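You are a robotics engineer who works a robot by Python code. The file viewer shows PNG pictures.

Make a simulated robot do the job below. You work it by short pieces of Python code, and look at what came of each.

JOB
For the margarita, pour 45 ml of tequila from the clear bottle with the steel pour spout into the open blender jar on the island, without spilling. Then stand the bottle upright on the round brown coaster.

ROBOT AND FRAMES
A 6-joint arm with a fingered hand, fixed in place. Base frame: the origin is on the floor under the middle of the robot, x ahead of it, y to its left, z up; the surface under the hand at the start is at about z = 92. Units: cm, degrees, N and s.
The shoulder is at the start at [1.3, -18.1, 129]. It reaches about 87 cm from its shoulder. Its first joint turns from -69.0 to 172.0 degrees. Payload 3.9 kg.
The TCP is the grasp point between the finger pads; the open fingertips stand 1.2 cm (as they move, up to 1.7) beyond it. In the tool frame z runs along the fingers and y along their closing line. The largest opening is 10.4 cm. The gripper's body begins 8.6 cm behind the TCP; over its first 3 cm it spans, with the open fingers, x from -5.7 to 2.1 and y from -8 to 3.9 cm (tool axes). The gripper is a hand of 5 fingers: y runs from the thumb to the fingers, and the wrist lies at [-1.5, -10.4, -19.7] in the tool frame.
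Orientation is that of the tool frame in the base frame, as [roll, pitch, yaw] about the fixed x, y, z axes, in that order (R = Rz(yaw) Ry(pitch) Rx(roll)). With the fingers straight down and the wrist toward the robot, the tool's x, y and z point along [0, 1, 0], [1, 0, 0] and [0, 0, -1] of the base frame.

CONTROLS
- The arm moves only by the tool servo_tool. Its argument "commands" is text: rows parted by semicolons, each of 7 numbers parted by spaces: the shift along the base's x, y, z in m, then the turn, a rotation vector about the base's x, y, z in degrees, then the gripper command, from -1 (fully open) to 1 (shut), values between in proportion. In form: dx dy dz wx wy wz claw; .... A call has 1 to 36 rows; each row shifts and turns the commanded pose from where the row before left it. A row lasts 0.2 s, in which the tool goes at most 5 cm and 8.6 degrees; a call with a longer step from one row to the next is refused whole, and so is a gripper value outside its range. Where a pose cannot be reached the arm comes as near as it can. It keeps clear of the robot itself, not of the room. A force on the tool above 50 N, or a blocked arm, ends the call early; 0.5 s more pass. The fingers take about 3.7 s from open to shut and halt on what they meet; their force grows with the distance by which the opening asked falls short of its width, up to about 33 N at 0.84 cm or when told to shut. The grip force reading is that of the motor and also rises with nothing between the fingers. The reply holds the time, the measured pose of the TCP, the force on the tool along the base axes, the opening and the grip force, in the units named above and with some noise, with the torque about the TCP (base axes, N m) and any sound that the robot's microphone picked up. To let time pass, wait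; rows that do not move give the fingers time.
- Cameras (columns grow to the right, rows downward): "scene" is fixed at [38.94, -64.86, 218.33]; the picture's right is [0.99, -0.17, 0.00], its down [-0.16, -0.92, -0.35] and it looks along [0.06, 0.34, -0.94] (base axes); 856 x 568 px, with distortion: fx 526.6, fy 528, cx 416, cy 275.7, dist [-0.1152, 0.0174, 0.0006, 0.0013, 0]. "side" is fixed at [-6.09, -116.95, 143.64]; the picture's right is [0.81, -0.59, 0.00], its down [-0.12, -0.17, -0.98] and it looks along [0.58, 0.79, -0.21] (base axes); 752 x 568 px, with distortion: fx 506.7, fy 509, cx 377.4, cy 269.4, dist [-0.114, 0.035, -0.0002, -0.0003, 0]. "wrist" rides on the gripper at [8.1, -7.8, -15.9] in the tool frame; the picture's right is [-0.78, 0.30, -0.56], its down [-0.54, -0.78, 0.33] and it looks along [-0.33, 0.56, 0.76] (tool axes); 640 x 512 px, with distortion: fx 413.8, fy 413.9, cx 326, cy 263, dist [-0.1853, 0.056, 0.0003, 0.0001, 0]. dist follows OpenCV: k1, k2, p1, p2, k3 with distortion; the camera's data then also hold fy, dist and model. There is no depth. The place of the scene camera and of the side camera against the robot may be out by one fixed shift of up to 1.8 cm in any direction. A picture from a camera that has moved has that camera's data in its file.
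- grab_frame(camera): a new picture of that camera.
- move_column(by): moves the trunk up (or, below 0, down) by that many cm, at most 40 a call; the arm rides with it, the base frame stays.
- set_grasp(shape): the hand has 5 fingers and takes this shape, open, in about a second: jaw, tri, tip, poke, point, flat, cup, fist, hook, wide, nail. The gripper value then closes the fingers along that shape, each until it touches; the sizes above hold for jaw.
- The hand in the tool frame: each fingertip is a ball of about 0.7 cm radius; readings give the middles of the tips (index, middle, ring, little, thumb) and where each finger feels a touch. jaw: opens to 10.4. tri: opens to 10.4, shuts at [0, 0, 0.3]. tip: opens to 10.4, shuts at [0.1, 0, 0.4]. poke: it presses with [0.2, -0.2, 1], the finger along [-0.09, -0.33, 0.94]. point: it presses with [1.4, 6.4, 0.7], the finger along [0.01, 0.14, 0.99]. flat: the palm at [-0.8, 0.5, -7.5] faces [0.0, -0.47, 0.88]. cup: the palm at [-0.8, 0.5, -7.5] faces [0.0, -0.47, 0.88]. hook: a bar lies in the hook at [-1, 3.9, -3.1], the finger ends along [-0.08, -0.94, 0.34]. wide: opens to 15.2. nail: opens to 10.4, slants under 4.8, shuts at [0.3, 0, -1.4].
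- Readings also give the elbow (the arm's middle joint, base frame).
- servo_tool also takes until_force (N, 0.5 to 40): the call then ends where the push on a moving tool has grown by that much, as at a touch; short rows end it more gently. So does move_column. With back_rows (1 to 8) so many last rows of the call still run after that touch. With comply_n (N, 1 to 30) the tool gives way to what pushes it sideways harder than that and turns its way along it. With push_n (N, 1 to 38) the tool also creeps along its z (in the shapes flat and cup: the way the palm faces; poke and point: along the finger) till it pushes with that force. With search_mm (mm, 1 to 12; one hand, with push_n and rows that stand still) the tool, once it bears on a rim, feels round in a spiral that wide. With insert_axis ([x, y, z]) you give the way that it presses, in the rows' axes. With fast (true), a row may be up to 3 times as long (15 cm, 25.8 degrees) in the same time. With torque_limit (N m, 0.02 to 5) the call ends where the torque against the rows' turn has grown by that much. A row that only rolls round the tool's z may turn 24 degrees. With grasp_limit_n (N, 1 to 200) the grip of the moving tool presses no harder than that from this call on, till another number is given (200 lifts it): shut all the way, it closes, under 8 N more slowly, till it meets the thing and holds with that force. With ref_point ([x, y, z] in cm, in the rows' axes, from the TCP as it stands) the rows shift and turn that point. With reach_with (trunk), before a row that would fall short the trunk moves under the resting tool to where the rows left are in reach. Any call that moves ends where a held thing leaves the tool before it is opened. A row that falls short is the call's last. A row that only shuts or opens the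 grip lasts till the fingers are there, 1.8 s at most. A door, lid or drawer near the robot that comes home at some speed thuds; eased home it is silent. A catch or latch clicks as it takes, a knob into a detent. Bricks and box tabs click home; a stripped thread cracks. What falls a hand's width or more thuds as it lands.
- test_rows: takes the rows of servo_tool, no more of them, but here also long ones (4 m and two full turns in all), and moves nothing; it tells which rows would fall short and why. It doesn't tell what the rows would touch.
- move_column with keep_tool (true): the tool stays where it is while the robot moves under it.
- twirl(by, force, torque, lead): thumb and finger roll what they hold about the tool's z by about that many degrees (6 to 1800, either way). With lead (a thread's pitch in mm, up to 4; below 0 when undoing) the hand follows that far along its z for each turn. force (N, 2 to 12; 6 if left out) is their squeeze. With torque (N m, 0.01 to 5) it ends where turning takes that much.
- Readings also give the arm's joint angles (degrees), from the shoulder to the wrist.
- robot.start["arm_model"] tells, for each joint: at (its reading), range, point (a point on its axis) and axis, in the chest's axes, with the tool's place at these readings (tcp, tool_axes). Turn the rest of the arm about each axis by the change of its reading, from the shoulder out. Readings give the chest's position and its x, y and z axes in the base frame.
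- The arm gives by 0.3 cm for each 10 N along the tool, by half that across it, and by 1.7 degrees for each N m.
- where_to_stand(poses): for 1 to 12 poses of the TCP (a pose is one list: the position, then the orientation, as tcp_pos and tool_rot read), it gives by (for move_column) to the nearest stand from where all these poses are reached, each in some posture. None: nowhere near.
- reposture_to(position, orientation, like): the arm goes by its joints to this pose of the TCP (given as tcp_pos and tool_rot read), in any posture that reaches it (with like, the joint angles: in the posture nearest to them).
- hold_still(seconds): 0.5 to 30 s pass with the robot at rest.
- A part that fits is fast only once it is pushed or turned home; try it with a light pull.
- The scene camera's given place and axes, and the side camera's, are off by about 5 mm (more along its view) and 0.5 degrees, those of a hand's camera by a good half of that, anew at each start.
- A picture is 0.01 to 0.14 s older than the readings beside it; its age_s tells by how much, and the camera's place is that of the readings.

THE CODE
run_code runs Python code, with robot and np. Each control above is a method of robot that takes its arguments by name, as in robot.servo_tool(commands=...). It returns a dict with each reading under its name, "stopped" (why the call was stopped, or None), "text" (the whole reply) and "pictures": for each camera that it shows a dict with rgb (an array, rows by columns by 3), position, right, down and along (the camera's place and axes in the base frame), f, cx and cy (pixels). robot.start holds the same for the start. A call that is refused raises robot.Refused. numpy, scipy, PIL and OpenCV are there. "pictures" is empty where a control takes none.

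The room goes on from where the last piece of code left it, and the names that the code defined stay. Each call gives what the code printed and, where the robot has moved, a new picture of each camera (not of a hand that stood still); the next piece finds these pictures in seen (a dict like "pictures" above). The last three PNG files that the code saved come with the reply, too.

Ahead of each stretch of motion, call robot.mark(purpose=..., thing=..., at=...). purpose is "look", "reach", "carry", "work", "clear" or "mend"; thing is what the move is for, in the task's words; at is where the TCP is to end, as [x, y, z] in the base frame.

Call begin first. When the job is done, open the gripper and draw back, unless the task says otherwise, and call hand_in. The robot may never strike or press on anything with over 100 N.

Request:
begin()

```text
The code runs in /workdir/runs/start0.
time: 0.0
tcp_pos: [60.57, -7.62, 149.51]
tool_rot: [-179.9, -0.1, 90.0]
ft_force: [0.5, 0.1, 0.5]
moment: [0.01, 0.01, -0.03]
opening: 10.38
grip_force: 0.3
shape: jaw
fingertips: [[0.57, 5.8, 0.28], [-1.14, 5.88, 0.38], [-2.84, 5.91, -0.04], [-4.27, 5.72, -1.94], [0.02, -5.88, 0.19]]
joint angles: [126.6, -13.9, 0.0, 8.1, -0.3, -97.0, 13.8]
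elbow: [25.57, -10.08, 150.21]
trunk travel left (down, up): [-39.2, 6.5]
chest position: [-2.47, -0.23, 128.84]
chest axes: [[0.9999, 0.0004, -0.014], [-0.0004, 1.0, 0.0012], [0.014, -0.0012, 0.9999]]
at 0 s; pictures: scene, wrist, side
```

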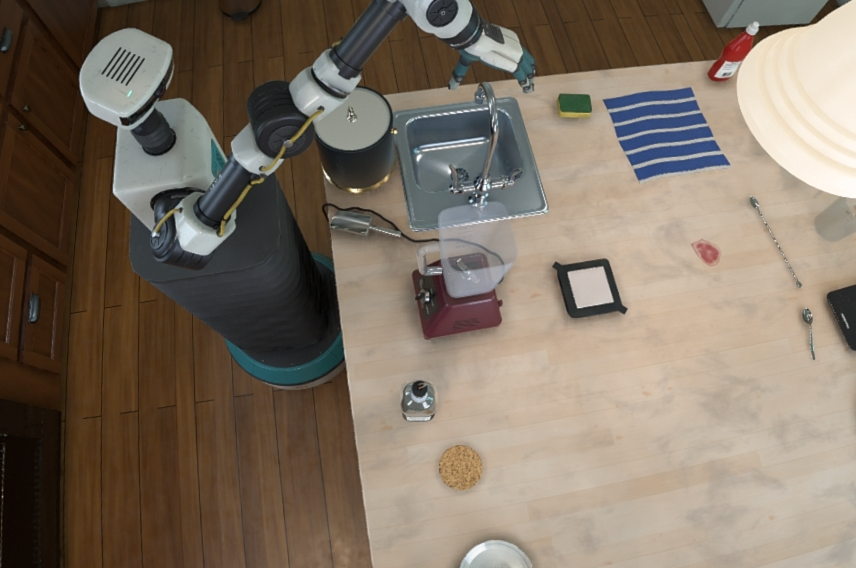

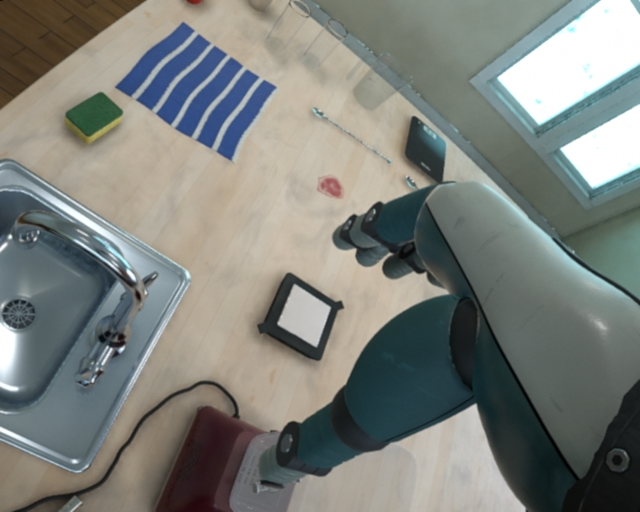

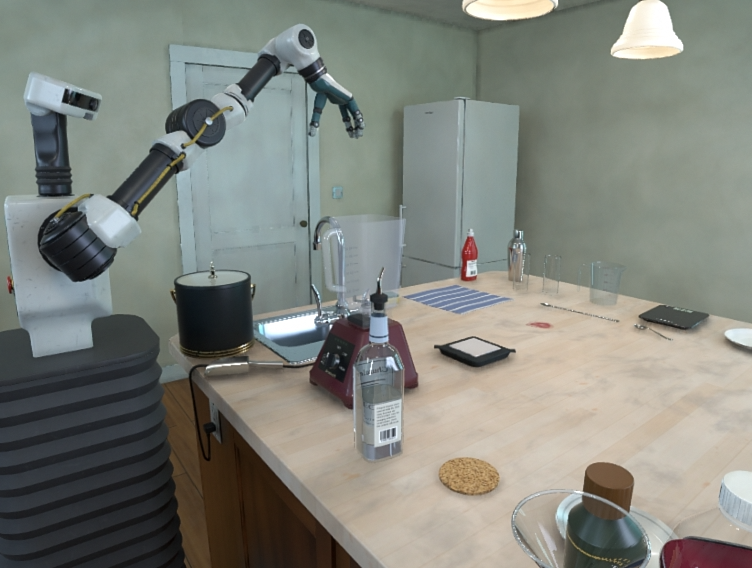

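```python
import cv2, json
from PIL import Image
print({k:v for k,v in robot.start.items() if k not in('pictures','text')})
P0=robot.start['pictures']
for k,p in P0.items(): print(k,{a:b for a,b in p.items() if a!='rgb'})
def crop(img,x0,y0,x1,y1,s,name):
    c=img[y0:y1,x0:x1]
    c=cv2.resize(c,None,fx=s,fy=s,interpolation=cv2.INTER_CUBIC)
    Image.fromarray(np.clip(c,0,255).astype(np.uint8)).save(name)
def avg(cam,n=6):
    fr=[robot.grab_frame(camera=cam)['pictures'][cam] for i in range(n)]
    p=dict(fr[0]); p['rgb']=np.mean([f['rgb'].astype(np.float32) for f in fr],0); return p
S=avg('side');C=avg('scene')
crop(S['rgb'],330,255,440,475,5,'a.png')
crop(S['rgb'],290,190,440,410,5,'b.png')
crop(C['rgb'],380,180,540,500,4,'c.png')
```

```text
{'stopped': None, 'time': 0.0, 'tcp_pos': [60.57, -7.62, 149.51], 'tool_rot': [-179.9, -0.1, 90.0], 'ft_force': [0.5, 0.1, 0.5], 'moment': [0.01, 0.01, -0.03], 'opening': 10.38, 'grip_force': 0.3, 'shape': 'jaw', 'fingertips': [[0.57, 5.8, 0.28], [-1.14, 5.88, 0.38], [-2.84, 5.91, -0.04], [-4.27, 5.72, -1.94], [0.02, -5.88, 0.19]], 'joint angles': [126.6, -13.9, 0.0, 8.1, -0.3, -97.0, 13.8], 'elbow': [25.57, -10.08, 150.21], 'trunk travel left (down, up)': [-39.2, 6.5], 'chest position': [-2.47, -0.23, 128.84], 'chest axes': [[0.9999, 0.0004, -0.014], [-0.0004, 1.0, 0.0012], [0.014, -0.0012, 0.9999]], 'arm_model': {'at': [126.59, -13.88, 0.0, 8.11, -0.28, -97.0, 13.81], 'range': [[-66.0, 170.0], [-23.0, 147.0], [0.0, 0.0], [2.0, 144.0], [-164.0, 164.0], [-115.0, 115.0], [-172.0, 172.0]], 'point': [[3.79, -11.0, 0.12], [3.79, -17.97, 0.13], [11.52, -15.58, 5.88], [27.77, -10.01, 21.71], [36.52, -7.6, 26.24], [51.84, -8.68, 41.31], [55.21, -8.69, 36.97]], 'axis': [[0.0, -1.0, 0.0012], [0.5973, -0.001, -0.802], [0.0, 0.0, 0.0], [0.1923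, -0.9706, 0.1445], [0.6865, 0.2383, 0.6869], [0.1889, -0.9708, 0.1479], [0.6132, -0.001, -0.7899]], 'slides': [False, False, False, False, False, False, False], 'tcp': [62.56, -7.21, 21.73], 'tool_axes': [[-0.0004, 1.0, -0.0015], [0.9999, 0.0004, 0.0144], [0.0144, -0.0015, -0.9999]]}}
scene {'position': array([ 38.94, -64.86, 218.33]), 'right': array([ 0.9858, -0.1678,  0.    ]), 'down': array([-0.1572, -0.9236, -0.3496]), 'along': array([ 0.0587,  0.3447, -0.9369]), 'f': 526.6, 'cx': 416.0, 'cy': 275.7, 'fy': 528.0, 'dist': array([-0.1152,  0.0174,  0.0006,  0.0013,  0.    ]), 'model': 'radial', 'age_s': 0.052}
wrist {'position': array([ 52.96,   0.39, 165.42]), 'right': array([ 0.2984, -0.7759,  0.5559]), 'down': array([-0.7765, -0.536 , -0.3314]), 'along': array([ 0.555 , -0.3328, -0.7624]), 'f': 413.8, 'cx': 326.0, 'cy': 263.0, 'fy': 413.9, 'dist': array([-1.853e-01,  5.600e-02,  3.000e-04,  1.000e-04,  0.000e+00]), 'model': 'radial', 'age_s': 0.018}
side {'position': array([  -6.09, -116.95,  143.64]), 'right': array([ 0.8059, -0.5921,  0.    ]), 'down': array([-0.1232, -0.1677, -0.9781]), 'along': array([ 0.5791,  0.7883, -0.2081]), 'f': 506.7, 'cx': 377.4, 'cy': 269.4, 'fy': 509.0, 'dist': array([-0.114 ,  0.035 , -0.0002, -0.0003,  0.    ]), 'model': 'radial', 'age_s': 0.083}
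at 0 s; pictures: a.png, b.png, c.png
```

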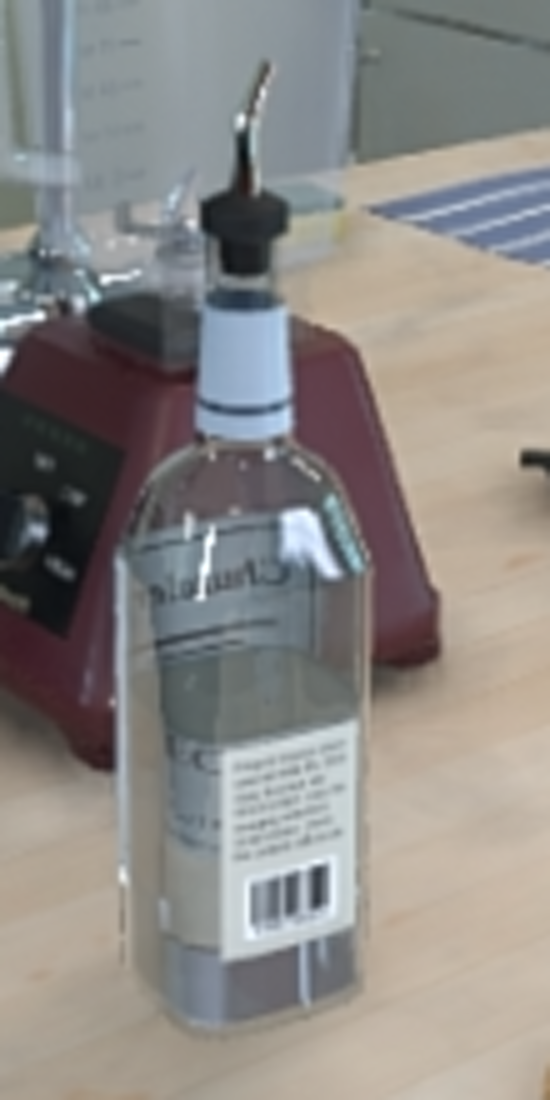

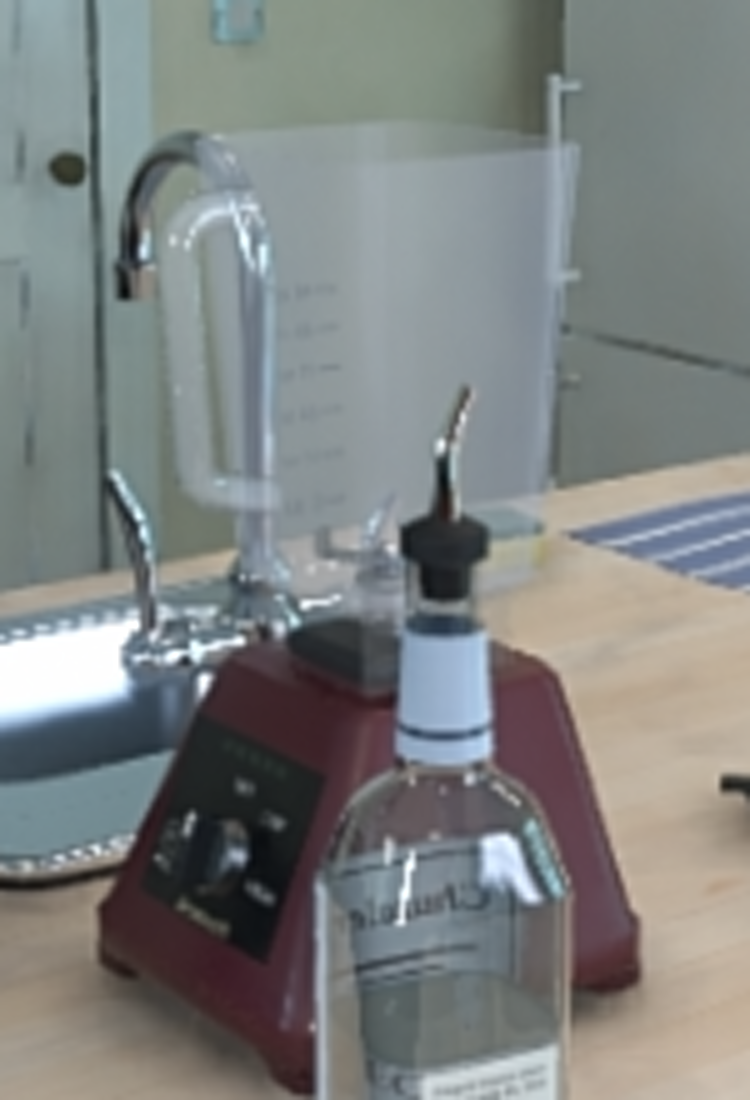

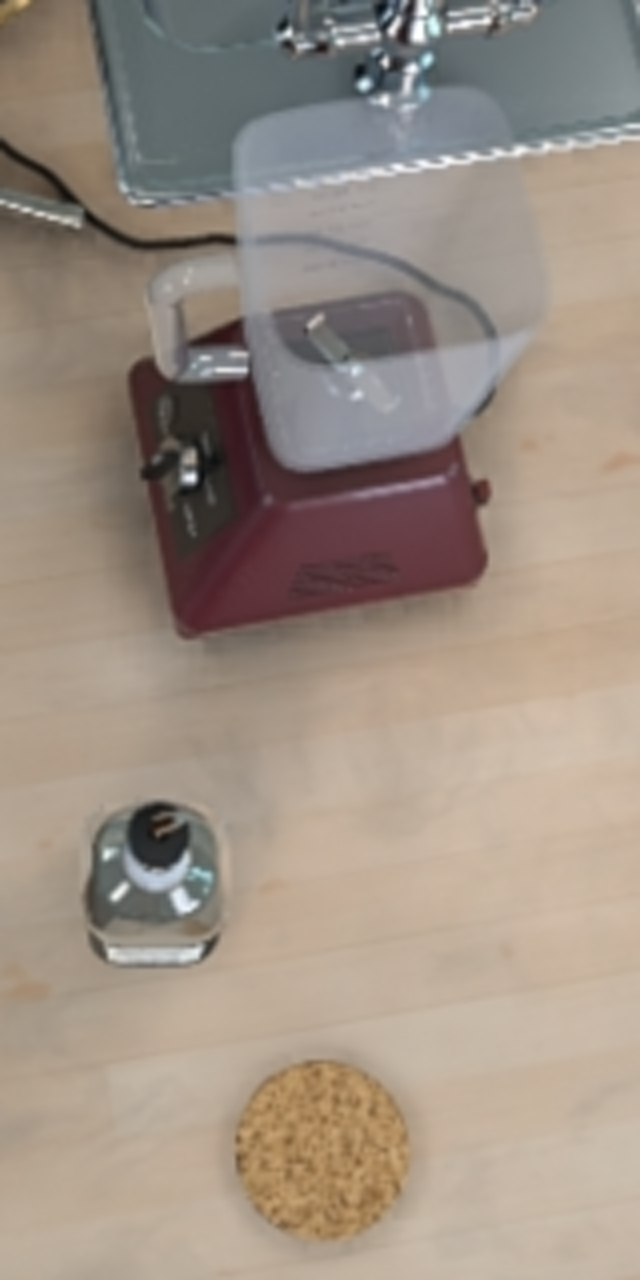

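```python
from scipy.spatial.transform import Rotation as Rot
def K(p): return np.array([[p['f'],0,p['cx']],[0,p['fy'],p['cy']],[0,0,1.]])
def ray(p,u,v):
    n=cv2.undistortPointsIter(np.array([[[u,v]]],float),K(p),np.array(p['dist']),None,None,(3,100,1e-9))[0,0]
    d=n[0]*np.array(p['right'])+n[1]*np.array(p['down'])+np.array(p['along'])
    return np.array(p['position'],float),d/np.linalg.norm(d)
def onz(p,u,v,z):
    o,d=ray(p,u,v); return o+d*(z-o[2])/d[2]
def proj(p,X):
    X=np.atleast_2d(X).astype(float)-p['position']
    Xc=X@np.array([p['right'],p['down'],p['along']]).T
    return cv2.projectPoints(Xc,np.zeros(3),np.zeros(3),K(p),np.array(p['dist']))[0][:,0]
def tri(*obs):
    A=np.zeros((3,3));b=np.zeros(3);rs=[]
    for p,u,v in obs:
        o,d=ray(p,u,v);M=np.eye(3)-np.outer(d,d);A+=M;b+=M@o;rs.append((o,M))
    X=np.linalg.solve(A,b)
    return X.round(2),[round(float(np.linalg.norm(M@(X-o))),2) for o,M in rs]
def cc(x0,y0,s,u,v): return (x0+(u+.5)/s-.5,y0+(v+.5)/s-.5)
print('tip',tri((S,*cc(330,255,5,267,62)),(C,*cc(380,180,4,183,820))))
print('cap',tri((S,*cc(330,255,5,245,205)),(C,*cc(380,180,4,158,832))))
print('coaster',tri((S,469,475),(C,*cc(380,180,4,323,1149))))
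for z in(92,92.5):
  print(onz(C,*cc(380,180,4,323,1149),z),onz(S,469,475,z))
W0=avg('wrist')
crop(C['rgb'],395,370,445,430,16,'a.png')
crop(S['rgb'],345,410,505,500,7,'b.png')
crop(W0['rgb'],140,380,440,512,4,'c.png')
```

```text
tip (array([ 43.05, -51.31, 126.61]), [0.18, 0.18])
cap (array([ 42.16, -51.04, 121.84]), [0.33, 0.33])
coaster (array([ 49.33, -66.33,  93.17]), [0.55, 0.55])
[ 49.02922362 -65.9496118   92.        ] [ 51.03855026 -65.53453682  92.        ]
[ 48.9892916  -65.94529924  92.5       ] [ 50.48540783 -66.03236276  92.5       ]
at 0 s; pictures: a.png, b.png, c.png
```

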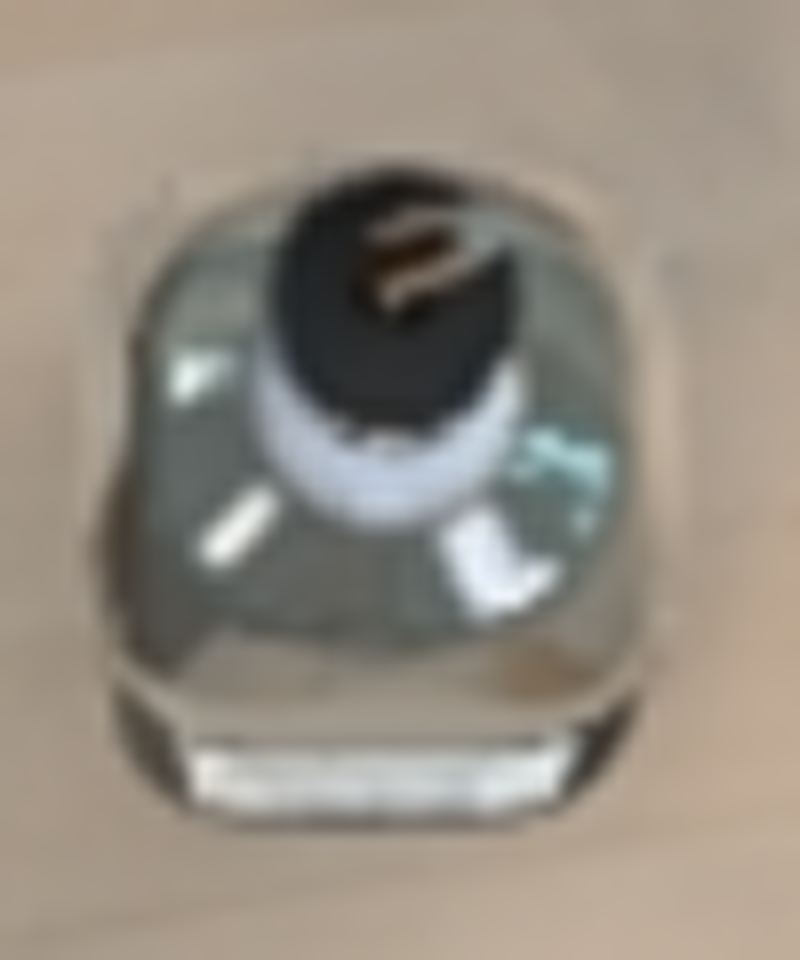

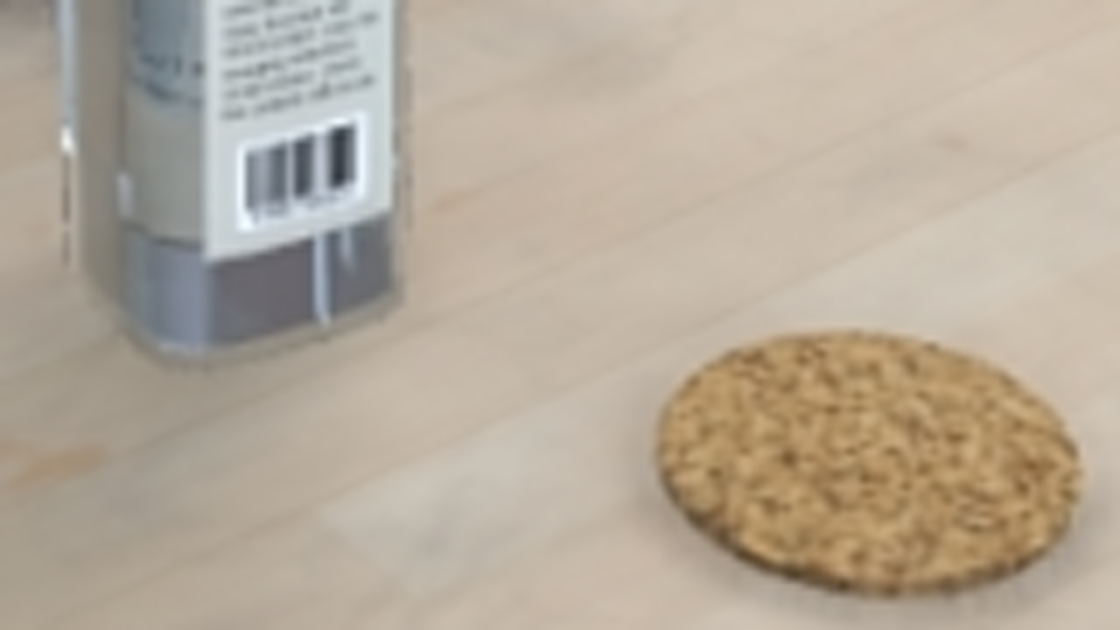

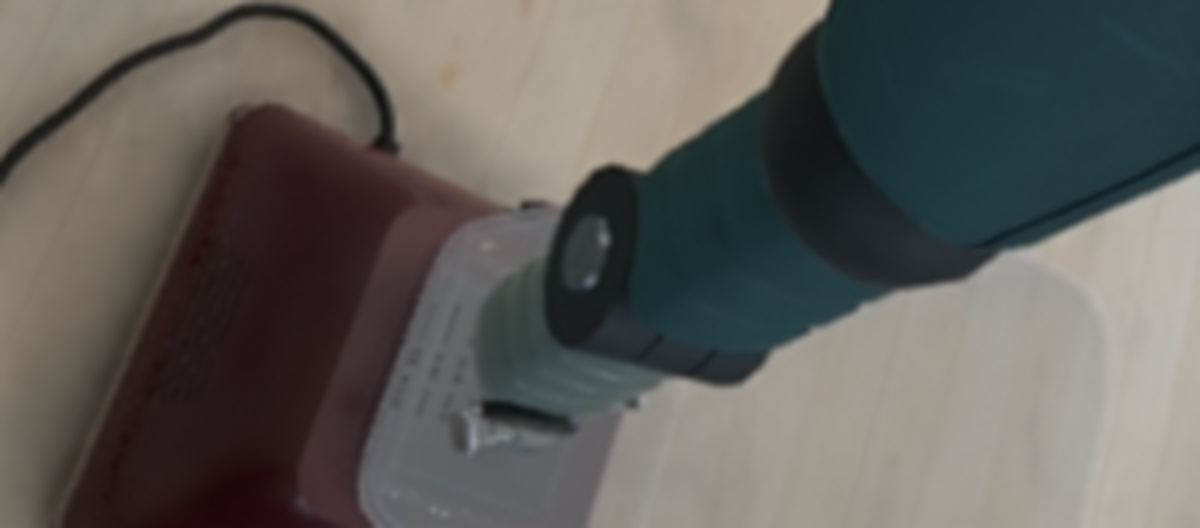

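```python
def pose(r): return np.array(r['tcp_pos'],float),Rot.from_euler('xyz',r['tool_rot'],degrees=True).as_matrix()
def view(p,x0,y0,x1,y1,s,pts=None,lines=None,gain=1.0,name=None,off=0):
    c=cv2.resize(np.asarray(p['rgb'],np.float32)[y0:y1,x0:x1],None,fx=s,fy=s,interpolation=cv2.INTER_CUBIC)
    c=np.ascontiguousarray(np.clip((c-off)*gain,0,255).astype(np.uint8))
    f=lambda X:((proj(p,X)-[x0,y0]+.5)*s-.5)
    if pts is not None:
        for q in f(pts): cv2.circle(c,(int(round(q[0])),int(round(q[1]))),3,(255,0,0),-1)
    for L in (lines or []):
        cv2.polylines(c,[f(L).round().astype(np.int32)],False,(0,255,0),1,cv2.LINE_AA)
    if name: Image.fromarray(c).save(name)
    return c
t0,R0=pose(robot.start)
tips=t0+np.array(robot.start['fingertips'])@R0.T
a=view(S,300,90,380,150,8,tips);b=view(C,440,45,547,105,8,tips)
Image.fromarray(np.hstack([a,b])).save('a.png')
a=view(S,425,290,565,390,6);b=view(C,540,230,730,330,6);c=view(W0,250,265,350,365,6)
Image.fromarray(np.vstack([np.hstack([a,c]),np.hstack([b,np.zeros((600,300,3),np.uint8)])])).save('b.png')
a=view(S,395,270,525,330,8);b=view(C,550,80,758,190,5)
Image.fromarray(np.vstack([a,b])).save('c.png')
```

```text
at 0 s; pictures: a.png, b.png, c.png
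```

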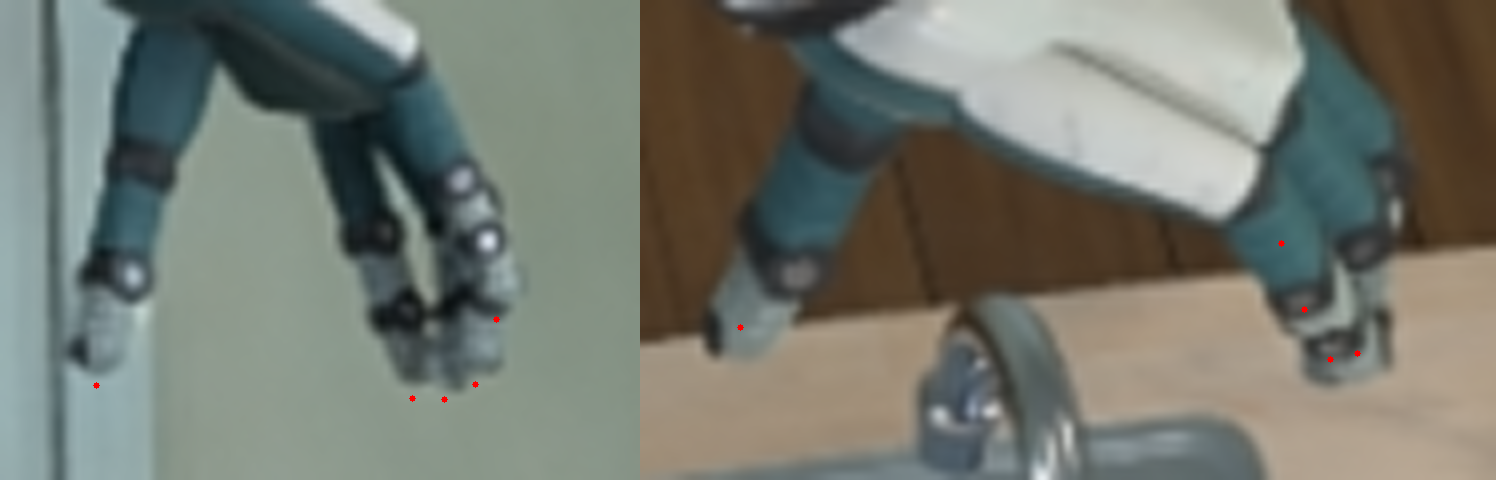

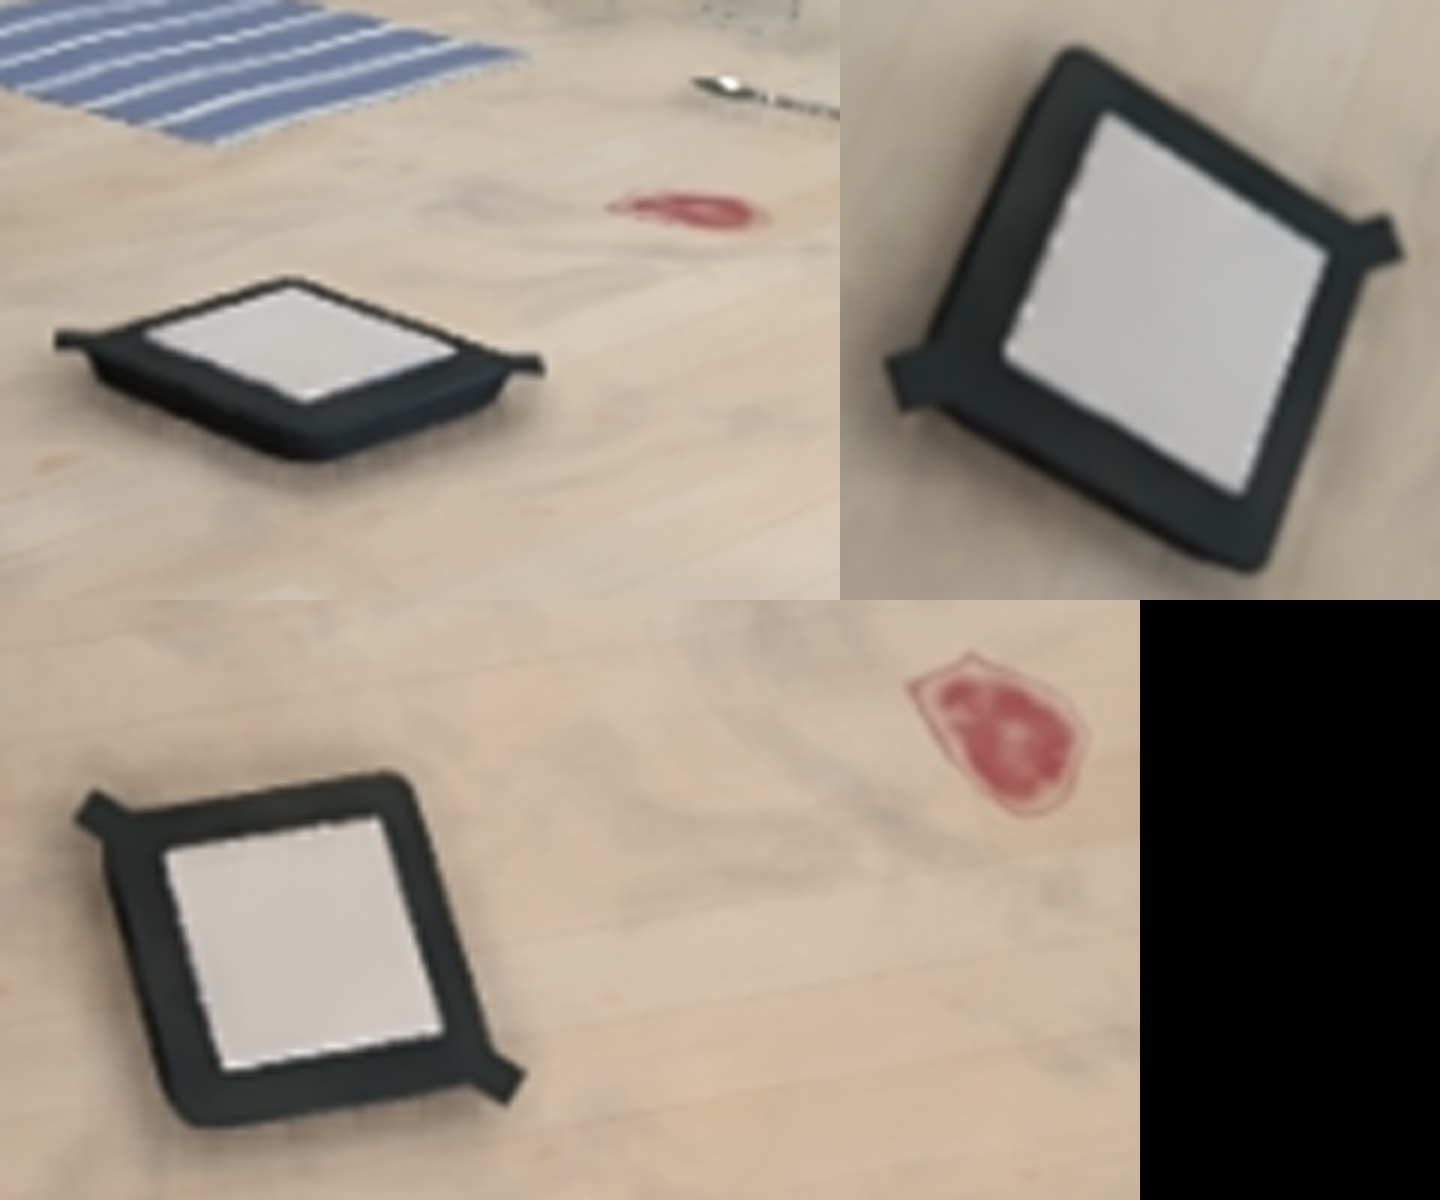

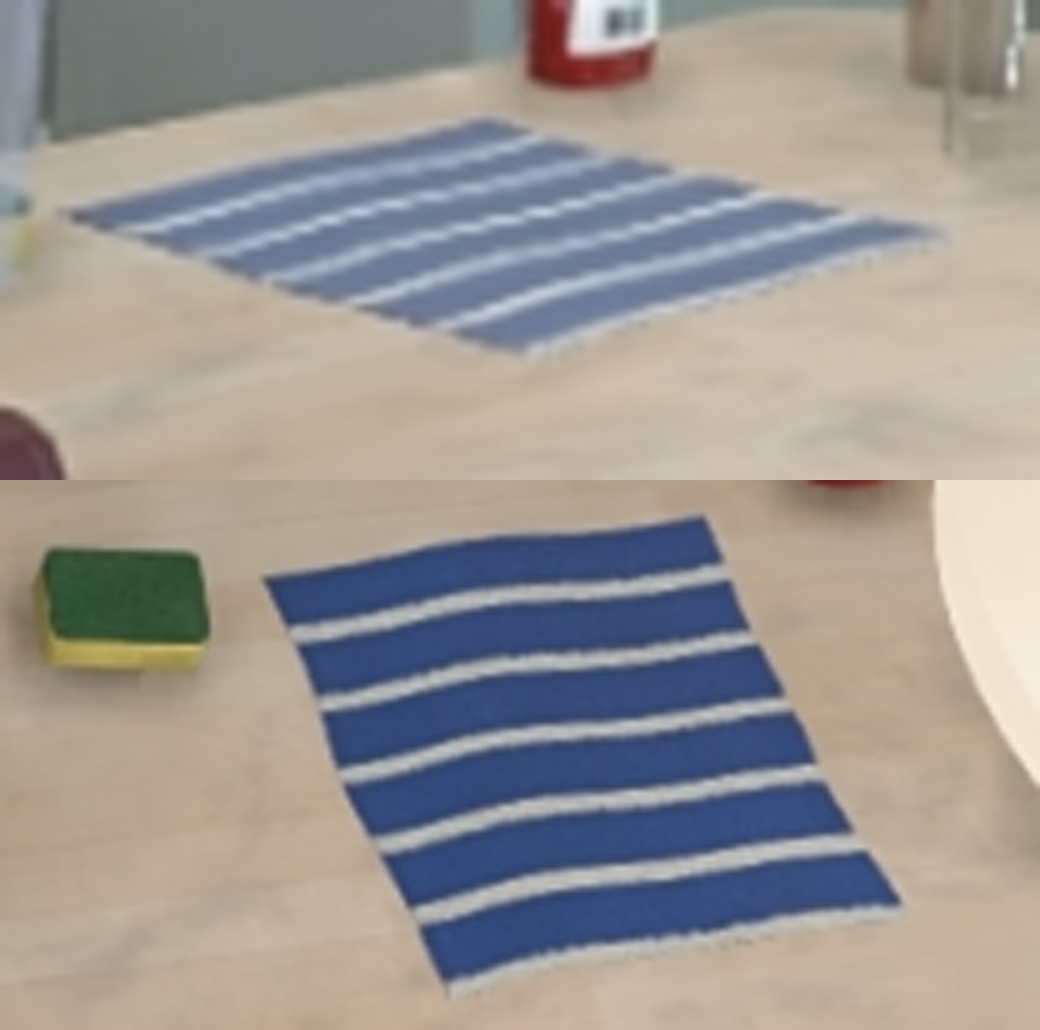

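```python
from scipy.optimize import least_squares
obs={} # name -> list of (camtype,pic,u,v)
def add(n,ct,p,uv): obs.setdefault(n,[]).append((ct,p,uv[0],uv[1]))
W0['R']=R0
for i,(s,c,w) in enumerate([((143,334),(164,251),(163,352)),((290,288),(380,217),(268,111)),((461,351),(444,431),(489,257)),((304,402),(224,471),(402,496))]):
    add(f'd{i}','S',S,cc(425,290,6,*s));add(f'd{i}','C',C,cc(540,230,6,*c));add(f'd{i}','W',W0,cc(250,265,6,*w))
for i,(s,c,w) in enumerate([((62,215),(263,98),(116,87)),((490,118),(705,36),(184,22)),((950,237),(906,436),(278,87)),((535,358),(452,519),(233,162))]):
    add(f'c{i}','S',S,cc(395,270,8,*s));add(f'c{i}','C',C,cc(550,80,5,*c));add(f'c{i}','W',W0,w)
add('stain','S',S,cc(425,290,6,698,210));add('stain','C',C,cc(540,230,6,1005,138));add('stain','W',W0,(330.5,186.5))
add('coaster','S',S,cc(345,410,7,870,456));add('coaster','C',C,cc(380,180,4,323,1149))
add('cap','S',S,cc(330,255,5,245,212));add('cap','C',C,cc(395,370,16,394,300))
add('thumb0','S',S,cc(300,90,8,97,346));add('thumb0','C',C,cc(440,45,8,104,330))
add('ring0','S',S,cc(300,90,8,476,347));add('ring0','C',C,cc(440,45,8,690,360))
known={'thumb0':tips[4],'ring0':tips[2]}
zk={'stain':(92,.3),'coaster':(92.5,.35)}
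def corr(ct,p,x=None):
    x=CAL if x is None else x
    q=dict(p); i={'S':0,'C':6,'W':12}[ct]
    dt=x[i:i+3];dr=np.radians(x[i+3:i+6])
    if ct=='W': dt=p['R']@dt;dr=p['R']@dr
    else: dt=dt+x[18:21]
    M=Rot.from_rotvec(dr).as_matrix()
    q['position']=p['position']+dt
    for k in('right','down','along'): q[k]=M@p[k]
    return q
def bundle():
    global CAL,PT
    names=list(obs)
    X0=np.array([known[n] if n in known else tri(*[(p,u,v) for ct,p,u,v in obs[n]])[0] for n in names])
    def res(x,show=False):
        r=[x[0:3]/.4,x[3:6]/.35,x[6:9]/.4,x[9:12]/.35,x[12:15]/.22,x[15:18]/.2,x[18:21]/.8]
        X=x[21:].reshape(-1,3)
        for n,P in zip(names,X):
            e=[]
            for ct,p,u,v in obs[n]:
                e.append(proj(corr(ct,p,x),P)[0]-[u,v]); r.append(e[-1]/(1.0 if ct=='W' else .6))
            if n in known: r.append((P-known[n])/.15)
            if n in zk: r.append([(P[2]-zk[n][0])/zk[n][1]])
            if show: print(n,P.round(2),np.round(e,1).tolist())
        return np.concatenate(r)
    s=least_squares(res,np.r_[np.zeros(21),X0.ravel()]);res(s.x,True);CAL=s.x[:21];print(CAL.reshape(-1,3).round(2))
    PT=dict(zip(names,s.x[21:].reshape(-1,3)))
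bundle()
Sc=corr('S',S);Cc=corr('C',C);W0c=corr('W',W0)
print('tip',tri((Sc,*cc(330,255,5,267,62)),(Cc,*cc(395,370,16,495,225))))
def rsq(c,wx,wy,r,yaw,z):
    pts=[]
    for k,(sx,sy) in enumerate([(1,1),(-1,1),(-1,-1),(1,-1)]):
        for a in np.radians(np.linspace(0,90,8)+90*k): pts.append([sx*(wx/2-r)+r*np.cos(a),sy*(wy/2-r)+r*np.sin(a),0])
    pts.append(pts[0])
    return Rot.from_euler('z',yaw,degrees=True).apply(pts)+[c[0],c[1],z]
for z in(126,128,130,132): print(z,[onz(Cc,*cc(380,180,4,u,v),z).round(1)[:2] for u,v in[(228,118),(492,78),(560,330),(258,378)]])
bc=PT['cap']
L=[rsq(bc,7.3,7.3,1.5,-9,z) for z in(92,110.5)]
a=view(Sc,330,255,440,475,5,lines=L);b=view(Cc,395,370,445,425,20,lines=L)
Image.fromarray(np.hstack([a,b])).save('a.png')
view(Cc,410,190,530,310,9,name='b.png',gain=2.2,off=80);
view(Sc,300,195,420,325,9,name='c.png',gain=2.2,off=80);
```

```text
d0 [ 85.22 -24.88  94.63] [[-0.0, -0.0], [-0.0, 0.1], [-0.1, -0.1]]
d1 [ 94.92 -24.88  94.71] [[0.4, -0.2], [-0.2, 0.0], [-0.5, 0.0]]
d2 [ 95.01 -34.77  94.62] [[-0.5, -0.2], [0.2, 0.7], [-0.5, -0.7]]
d3 [ 85.15 -34.75  94.62] [[0.1, -0.2], [-0.2, 0.2], [-0.4, -0.3]]
c0 [112.34  28.12  92.02] [[-0.4, -0.1], [0.4, 0.2], [-0.3, 0.1]]
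c1 [142.62  29.49  92.  ] [[-0.0, -0.1], [0.0, 0.2], [-0.3, -0.3]]
c2 [144.36   0.23  91.81] [[0.6, -0.1], [-0.1, -0.7], [-0.2, 1.2]]
c3 [114.39  -1.41  91.8 ] [[0.1, 0.3], [-0.2, -0.4], [0.7, 0.1]]
stain [126.49 -24.89  91.97] [[-0.2, 0.2], [0.1, -0.2], [0.6, 0.3]]
coaster [ 49.63 -66.56  92.52] [[-0.1, 0.0], [0.1, 0.0]]
cap [ 42.22 -51.25 120.95] [[-0.0, -0.0], [0.0, 0.0]]
thumb0 [ 54.7   -7.68 149.37] [[0.1, 0.4], [-0.1, -0.3]]
ring0 [ 66.49 -10.43 149.59] [[0.1, 0.1], [-0.1, 0.1]]
[[ 0.11  0.28 -0.33]
 [-0.33  0.16 -0.17]
 [-0.17 -0.22  0.36]
 [-0.3  -0.45  0.25]
 [ 0.1  -0.03  0.19]
 [ 0.22  0.12 -0.01]
 [-0.25  0.24  0.12]]
tip (array([ 43.21, -51.25, 125.9 ]), [0.08, 0.08])
126 [array([ 51.2, -18.1]), array([ 64.7, -17.9]), array([ 64.9, -31.7]), array([ 50.2, -31.7])]
128 [array([ 50.9, -19.1]), array([ 64.1, -18.9]), array([ 64.3, -32.4]), array([ 49.9, -32.5])]
130 [array([ 50.7, -20.1]), array([ 63.5, -19.9]), array([ 63.7, -33.1]), array([ 49.7, -33.2])]
132 [array([ 50.4, -21.1]), array([ 63., -21.]), array([ 63.2, -33.8]), array([ 49.4, -33.9])]
at 0 s; pictures: a.png, b.png, c.png
```

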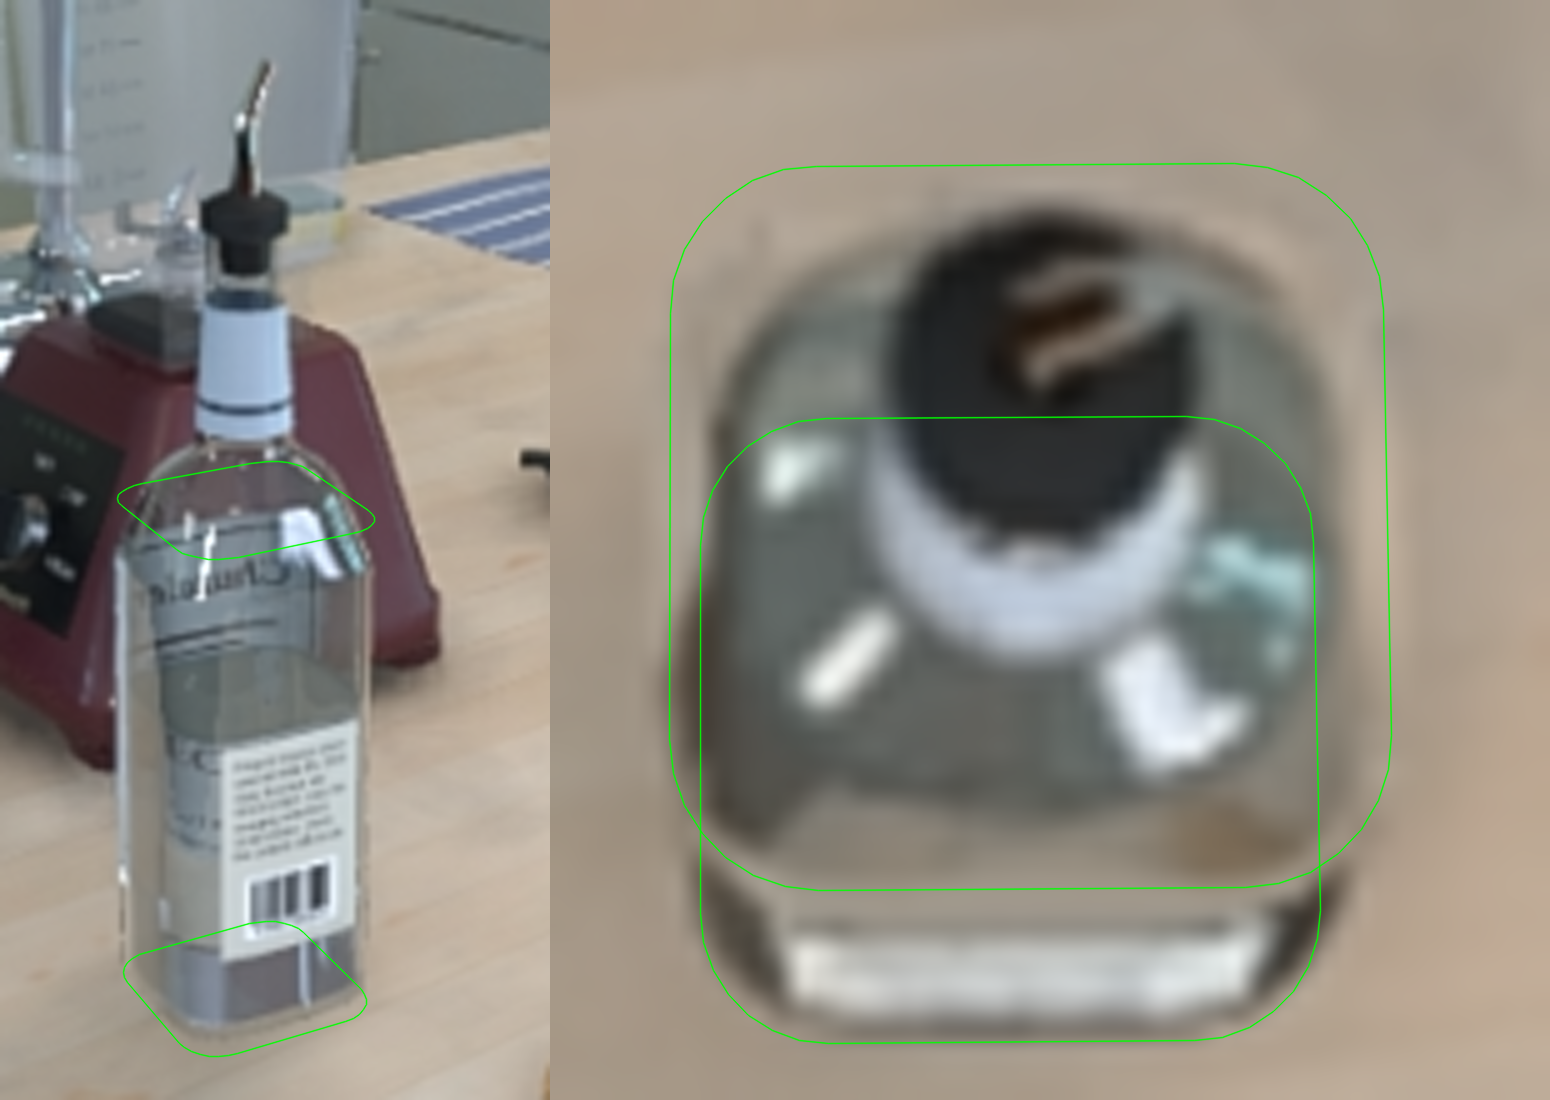

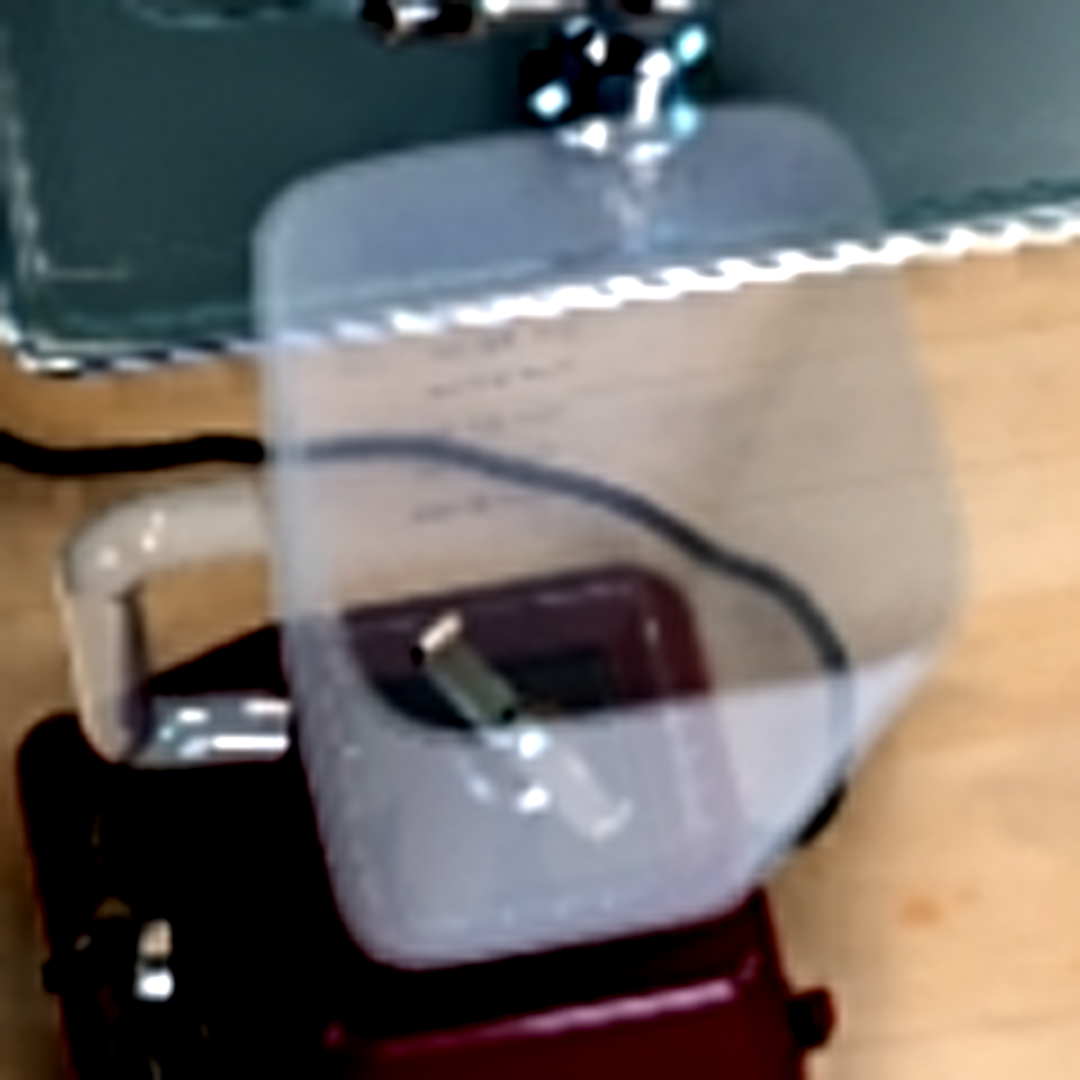

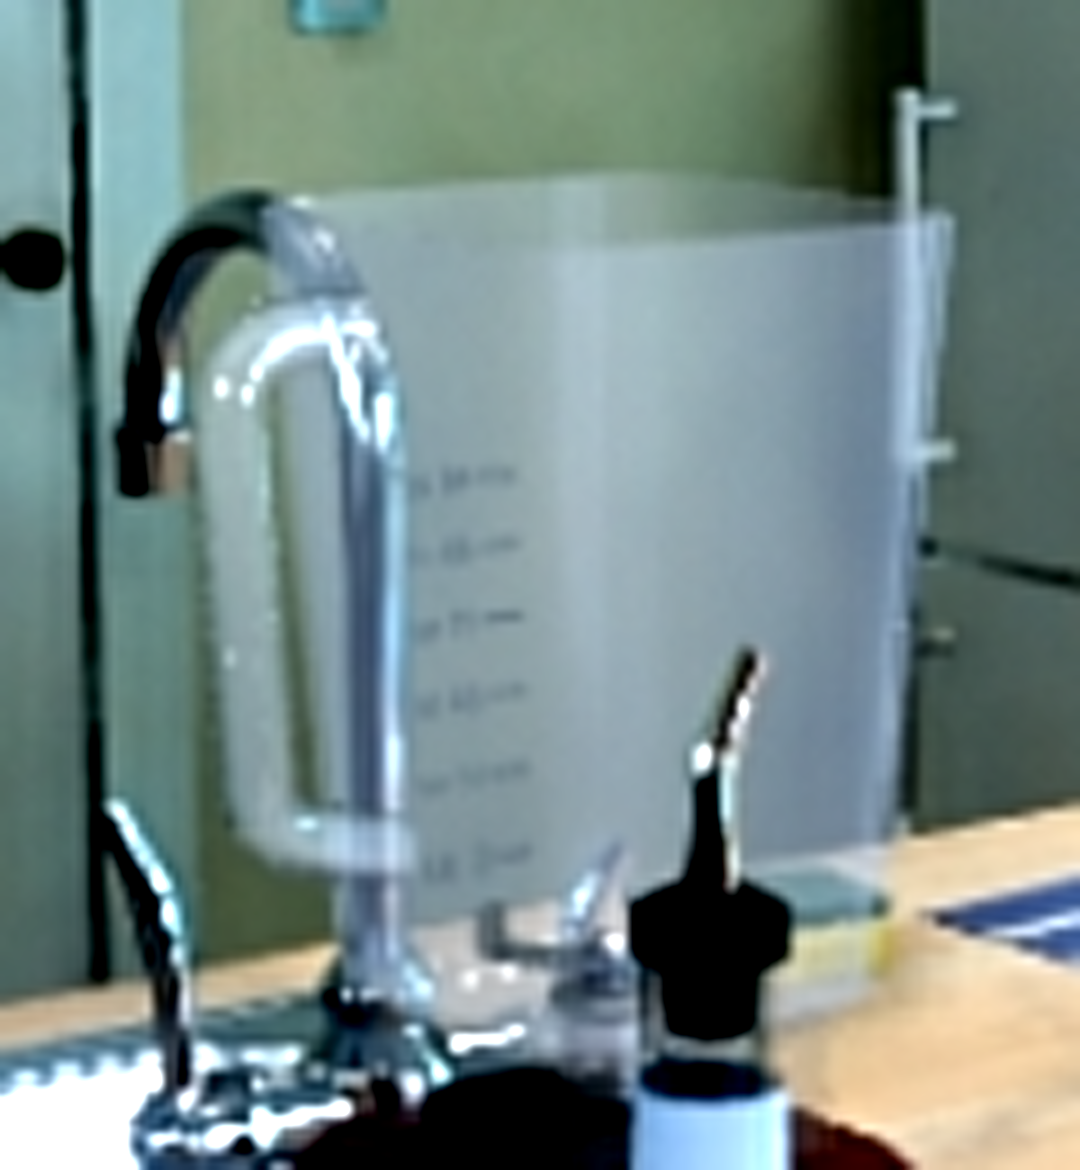

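```python
import time
for z in (128,128.5,129,129.5):
    q=np.array([onz(Cc,*cc(410,190,9,u,v),z) for u,v in[(530,127),(630,706),(268,470),(932,380)]])
    jc=np.array([(q[2,0]+q[3,0])/2,(q[0,1]+q[1,1])/2]);w=(q[3,0]-q[2,0],q[0,1]-q[1,1])
    uv=(proj(Sc,rsq(jc,w[0],w[1],2.5,0,z))-[300,195]+.5)*9
    print(z,jc.round(2),np.round(w,2),uv.min(0).round(),uv.max(0).round())
print('seen: u 268..953, v 170..256')
AM=robot.start['arm_model'];q0=np.array(AM['at']);JP=np.array(AM['point']);JA=np.array(AM['axis']);RG=np.array(AM['range'])
CHP=np.array(robot.start['chest position']);CHR=np.array(robot.start['chest axes']).T
def fk(q,dz=0,pts=False):
    R=np.eye(3);t=np.zeros(3);out=[]
    for i in range(7):
        out.append(CHR@(R@JP[i]+t)+CHP+[0,0,dz])
        if i==2: continue
        Ri=cv2.Rodrigues(JA[i]/np.linalg.norm(JA[i])*np.radians(q[i]-q0[i]))[0]
        t=t+R@(JP[i]-Ri@JP[i]);R=R@Ri
    p=CHR@(R@np.array(AM['tcp'])+t)+CHP+[0,0,dz];M=CHR@R@np.array(AM['tool_axes']).T
    return (p,M,np.array(out)) if pts else (p,M)
print(fk(q0,pts=True))
# hand joints
for n,s,c,w in [('thumbIP',(115,275),(775-640,262),(298,448)),('thumbMCP',(142,162),(845-640,130),(357,420))]:
    X,e=tri((Sc,*cc(300,90,8,*s)),(Cc,*cc(440,45,8,*c)),(W0c,*w));print(n,(R0.T@(X-t0)).round(2),e)
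g=robot.grab_frame(camera='side');print(g['text'])
for i in range(3):
    r=robot.hold_still(seconds=1);print(r['time'],r['ft_force'],r['moment'])
print(r['text'])
```

```text
128 [ 57.37 -25.6 ] [14.29 13.44] [230. 273.] [943. 371.]
128.5 [ 57.27 -25.81] [14.21 13.37] [233. 255.] [943. 350.]
129 [ 57.17 -26.03] [14.13 13.29] [235. 237.] [944. 330.]
129.5 [ 57.06 -26.24] [14.05 13.22] [238. 220.] [944. 308.]
seen: u 268..953, v 170..256
(array([ 60.390848,  -7.441052, 149.683335]), array([[-8.20960000e-04,  1.00000145e+00,  4.00560000e-04],
       [ 1.00000164e+00,  7.82680000e-04, -2.94360000e-04],
       [-2.94250000e-04,  4.00440000e-04, -1.00000341e+00]]), array([[  1.325701, -11.228628, 128.893728],
       [  1.328629, -18.19864 , 128.895363],
       [  9.1374  , -15.812448, 134.539436],
       [ 25.605167, -10.254944, 150.147037],
       [ 34.416748,  -7.84688 , 154.556976],
       [ 49.946628,  -8.938836, 169.409693],
       [ 53.255535,  -8.94228 , 165.022935]]))
thumbIP [ 0.2  -5.2  -1.77] [0.27, 0.24, 0.23]
thumbMCP [ 0.36 -4.15 -5.11] [0.28, 0.15, 0.25]
taken
1.0 [0.4, 0.7, 0.4] [-0.02, -0.04, -0.03]
2.0 [0.0, -0.4, -0.8] [0.0, 0.01, -0.04]
3.0 [-1.9, 0.0, -0.2] [0.0, 0.01, 0.0]
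time: 3.0
tcp_pos: [60.57, -7.64, 149.47]
tool_rot: [-179.9, -0.1, 90.0]
ft_force: [-1.9, 0.0, -0.2]
mean force: [-0.11, 0.24, 0.19]
moment: [0.0, 0.01, 0.0]
opening: 10.38
grip_force: 0.2
shape: jaw
fingertips: [[0.57, 5.8, 0.28], [-1.14, 5.88, 0.38], [-2.84, 5.91, -0.04], [-4.27, 5.72, -1.94], [0.02, -5.88, 0.19]]
joint angles: [126.6, -13.8, 0.0, 8.1, -0.2, -97.0, 13.8]
elbow: [25.57, -10.08, 150.21]
trunk travel left (down, up): [-39.2, 6.5]
chest position: [-2.47, -0.22, 128.84]
chest axes: [[0.9999, 0.0, -0.0139], [0.0, 1.0, 0.0012], [0.0139, -0.0012, 0.9999]]
at 3 s; pictures: scene, wrist, side
```

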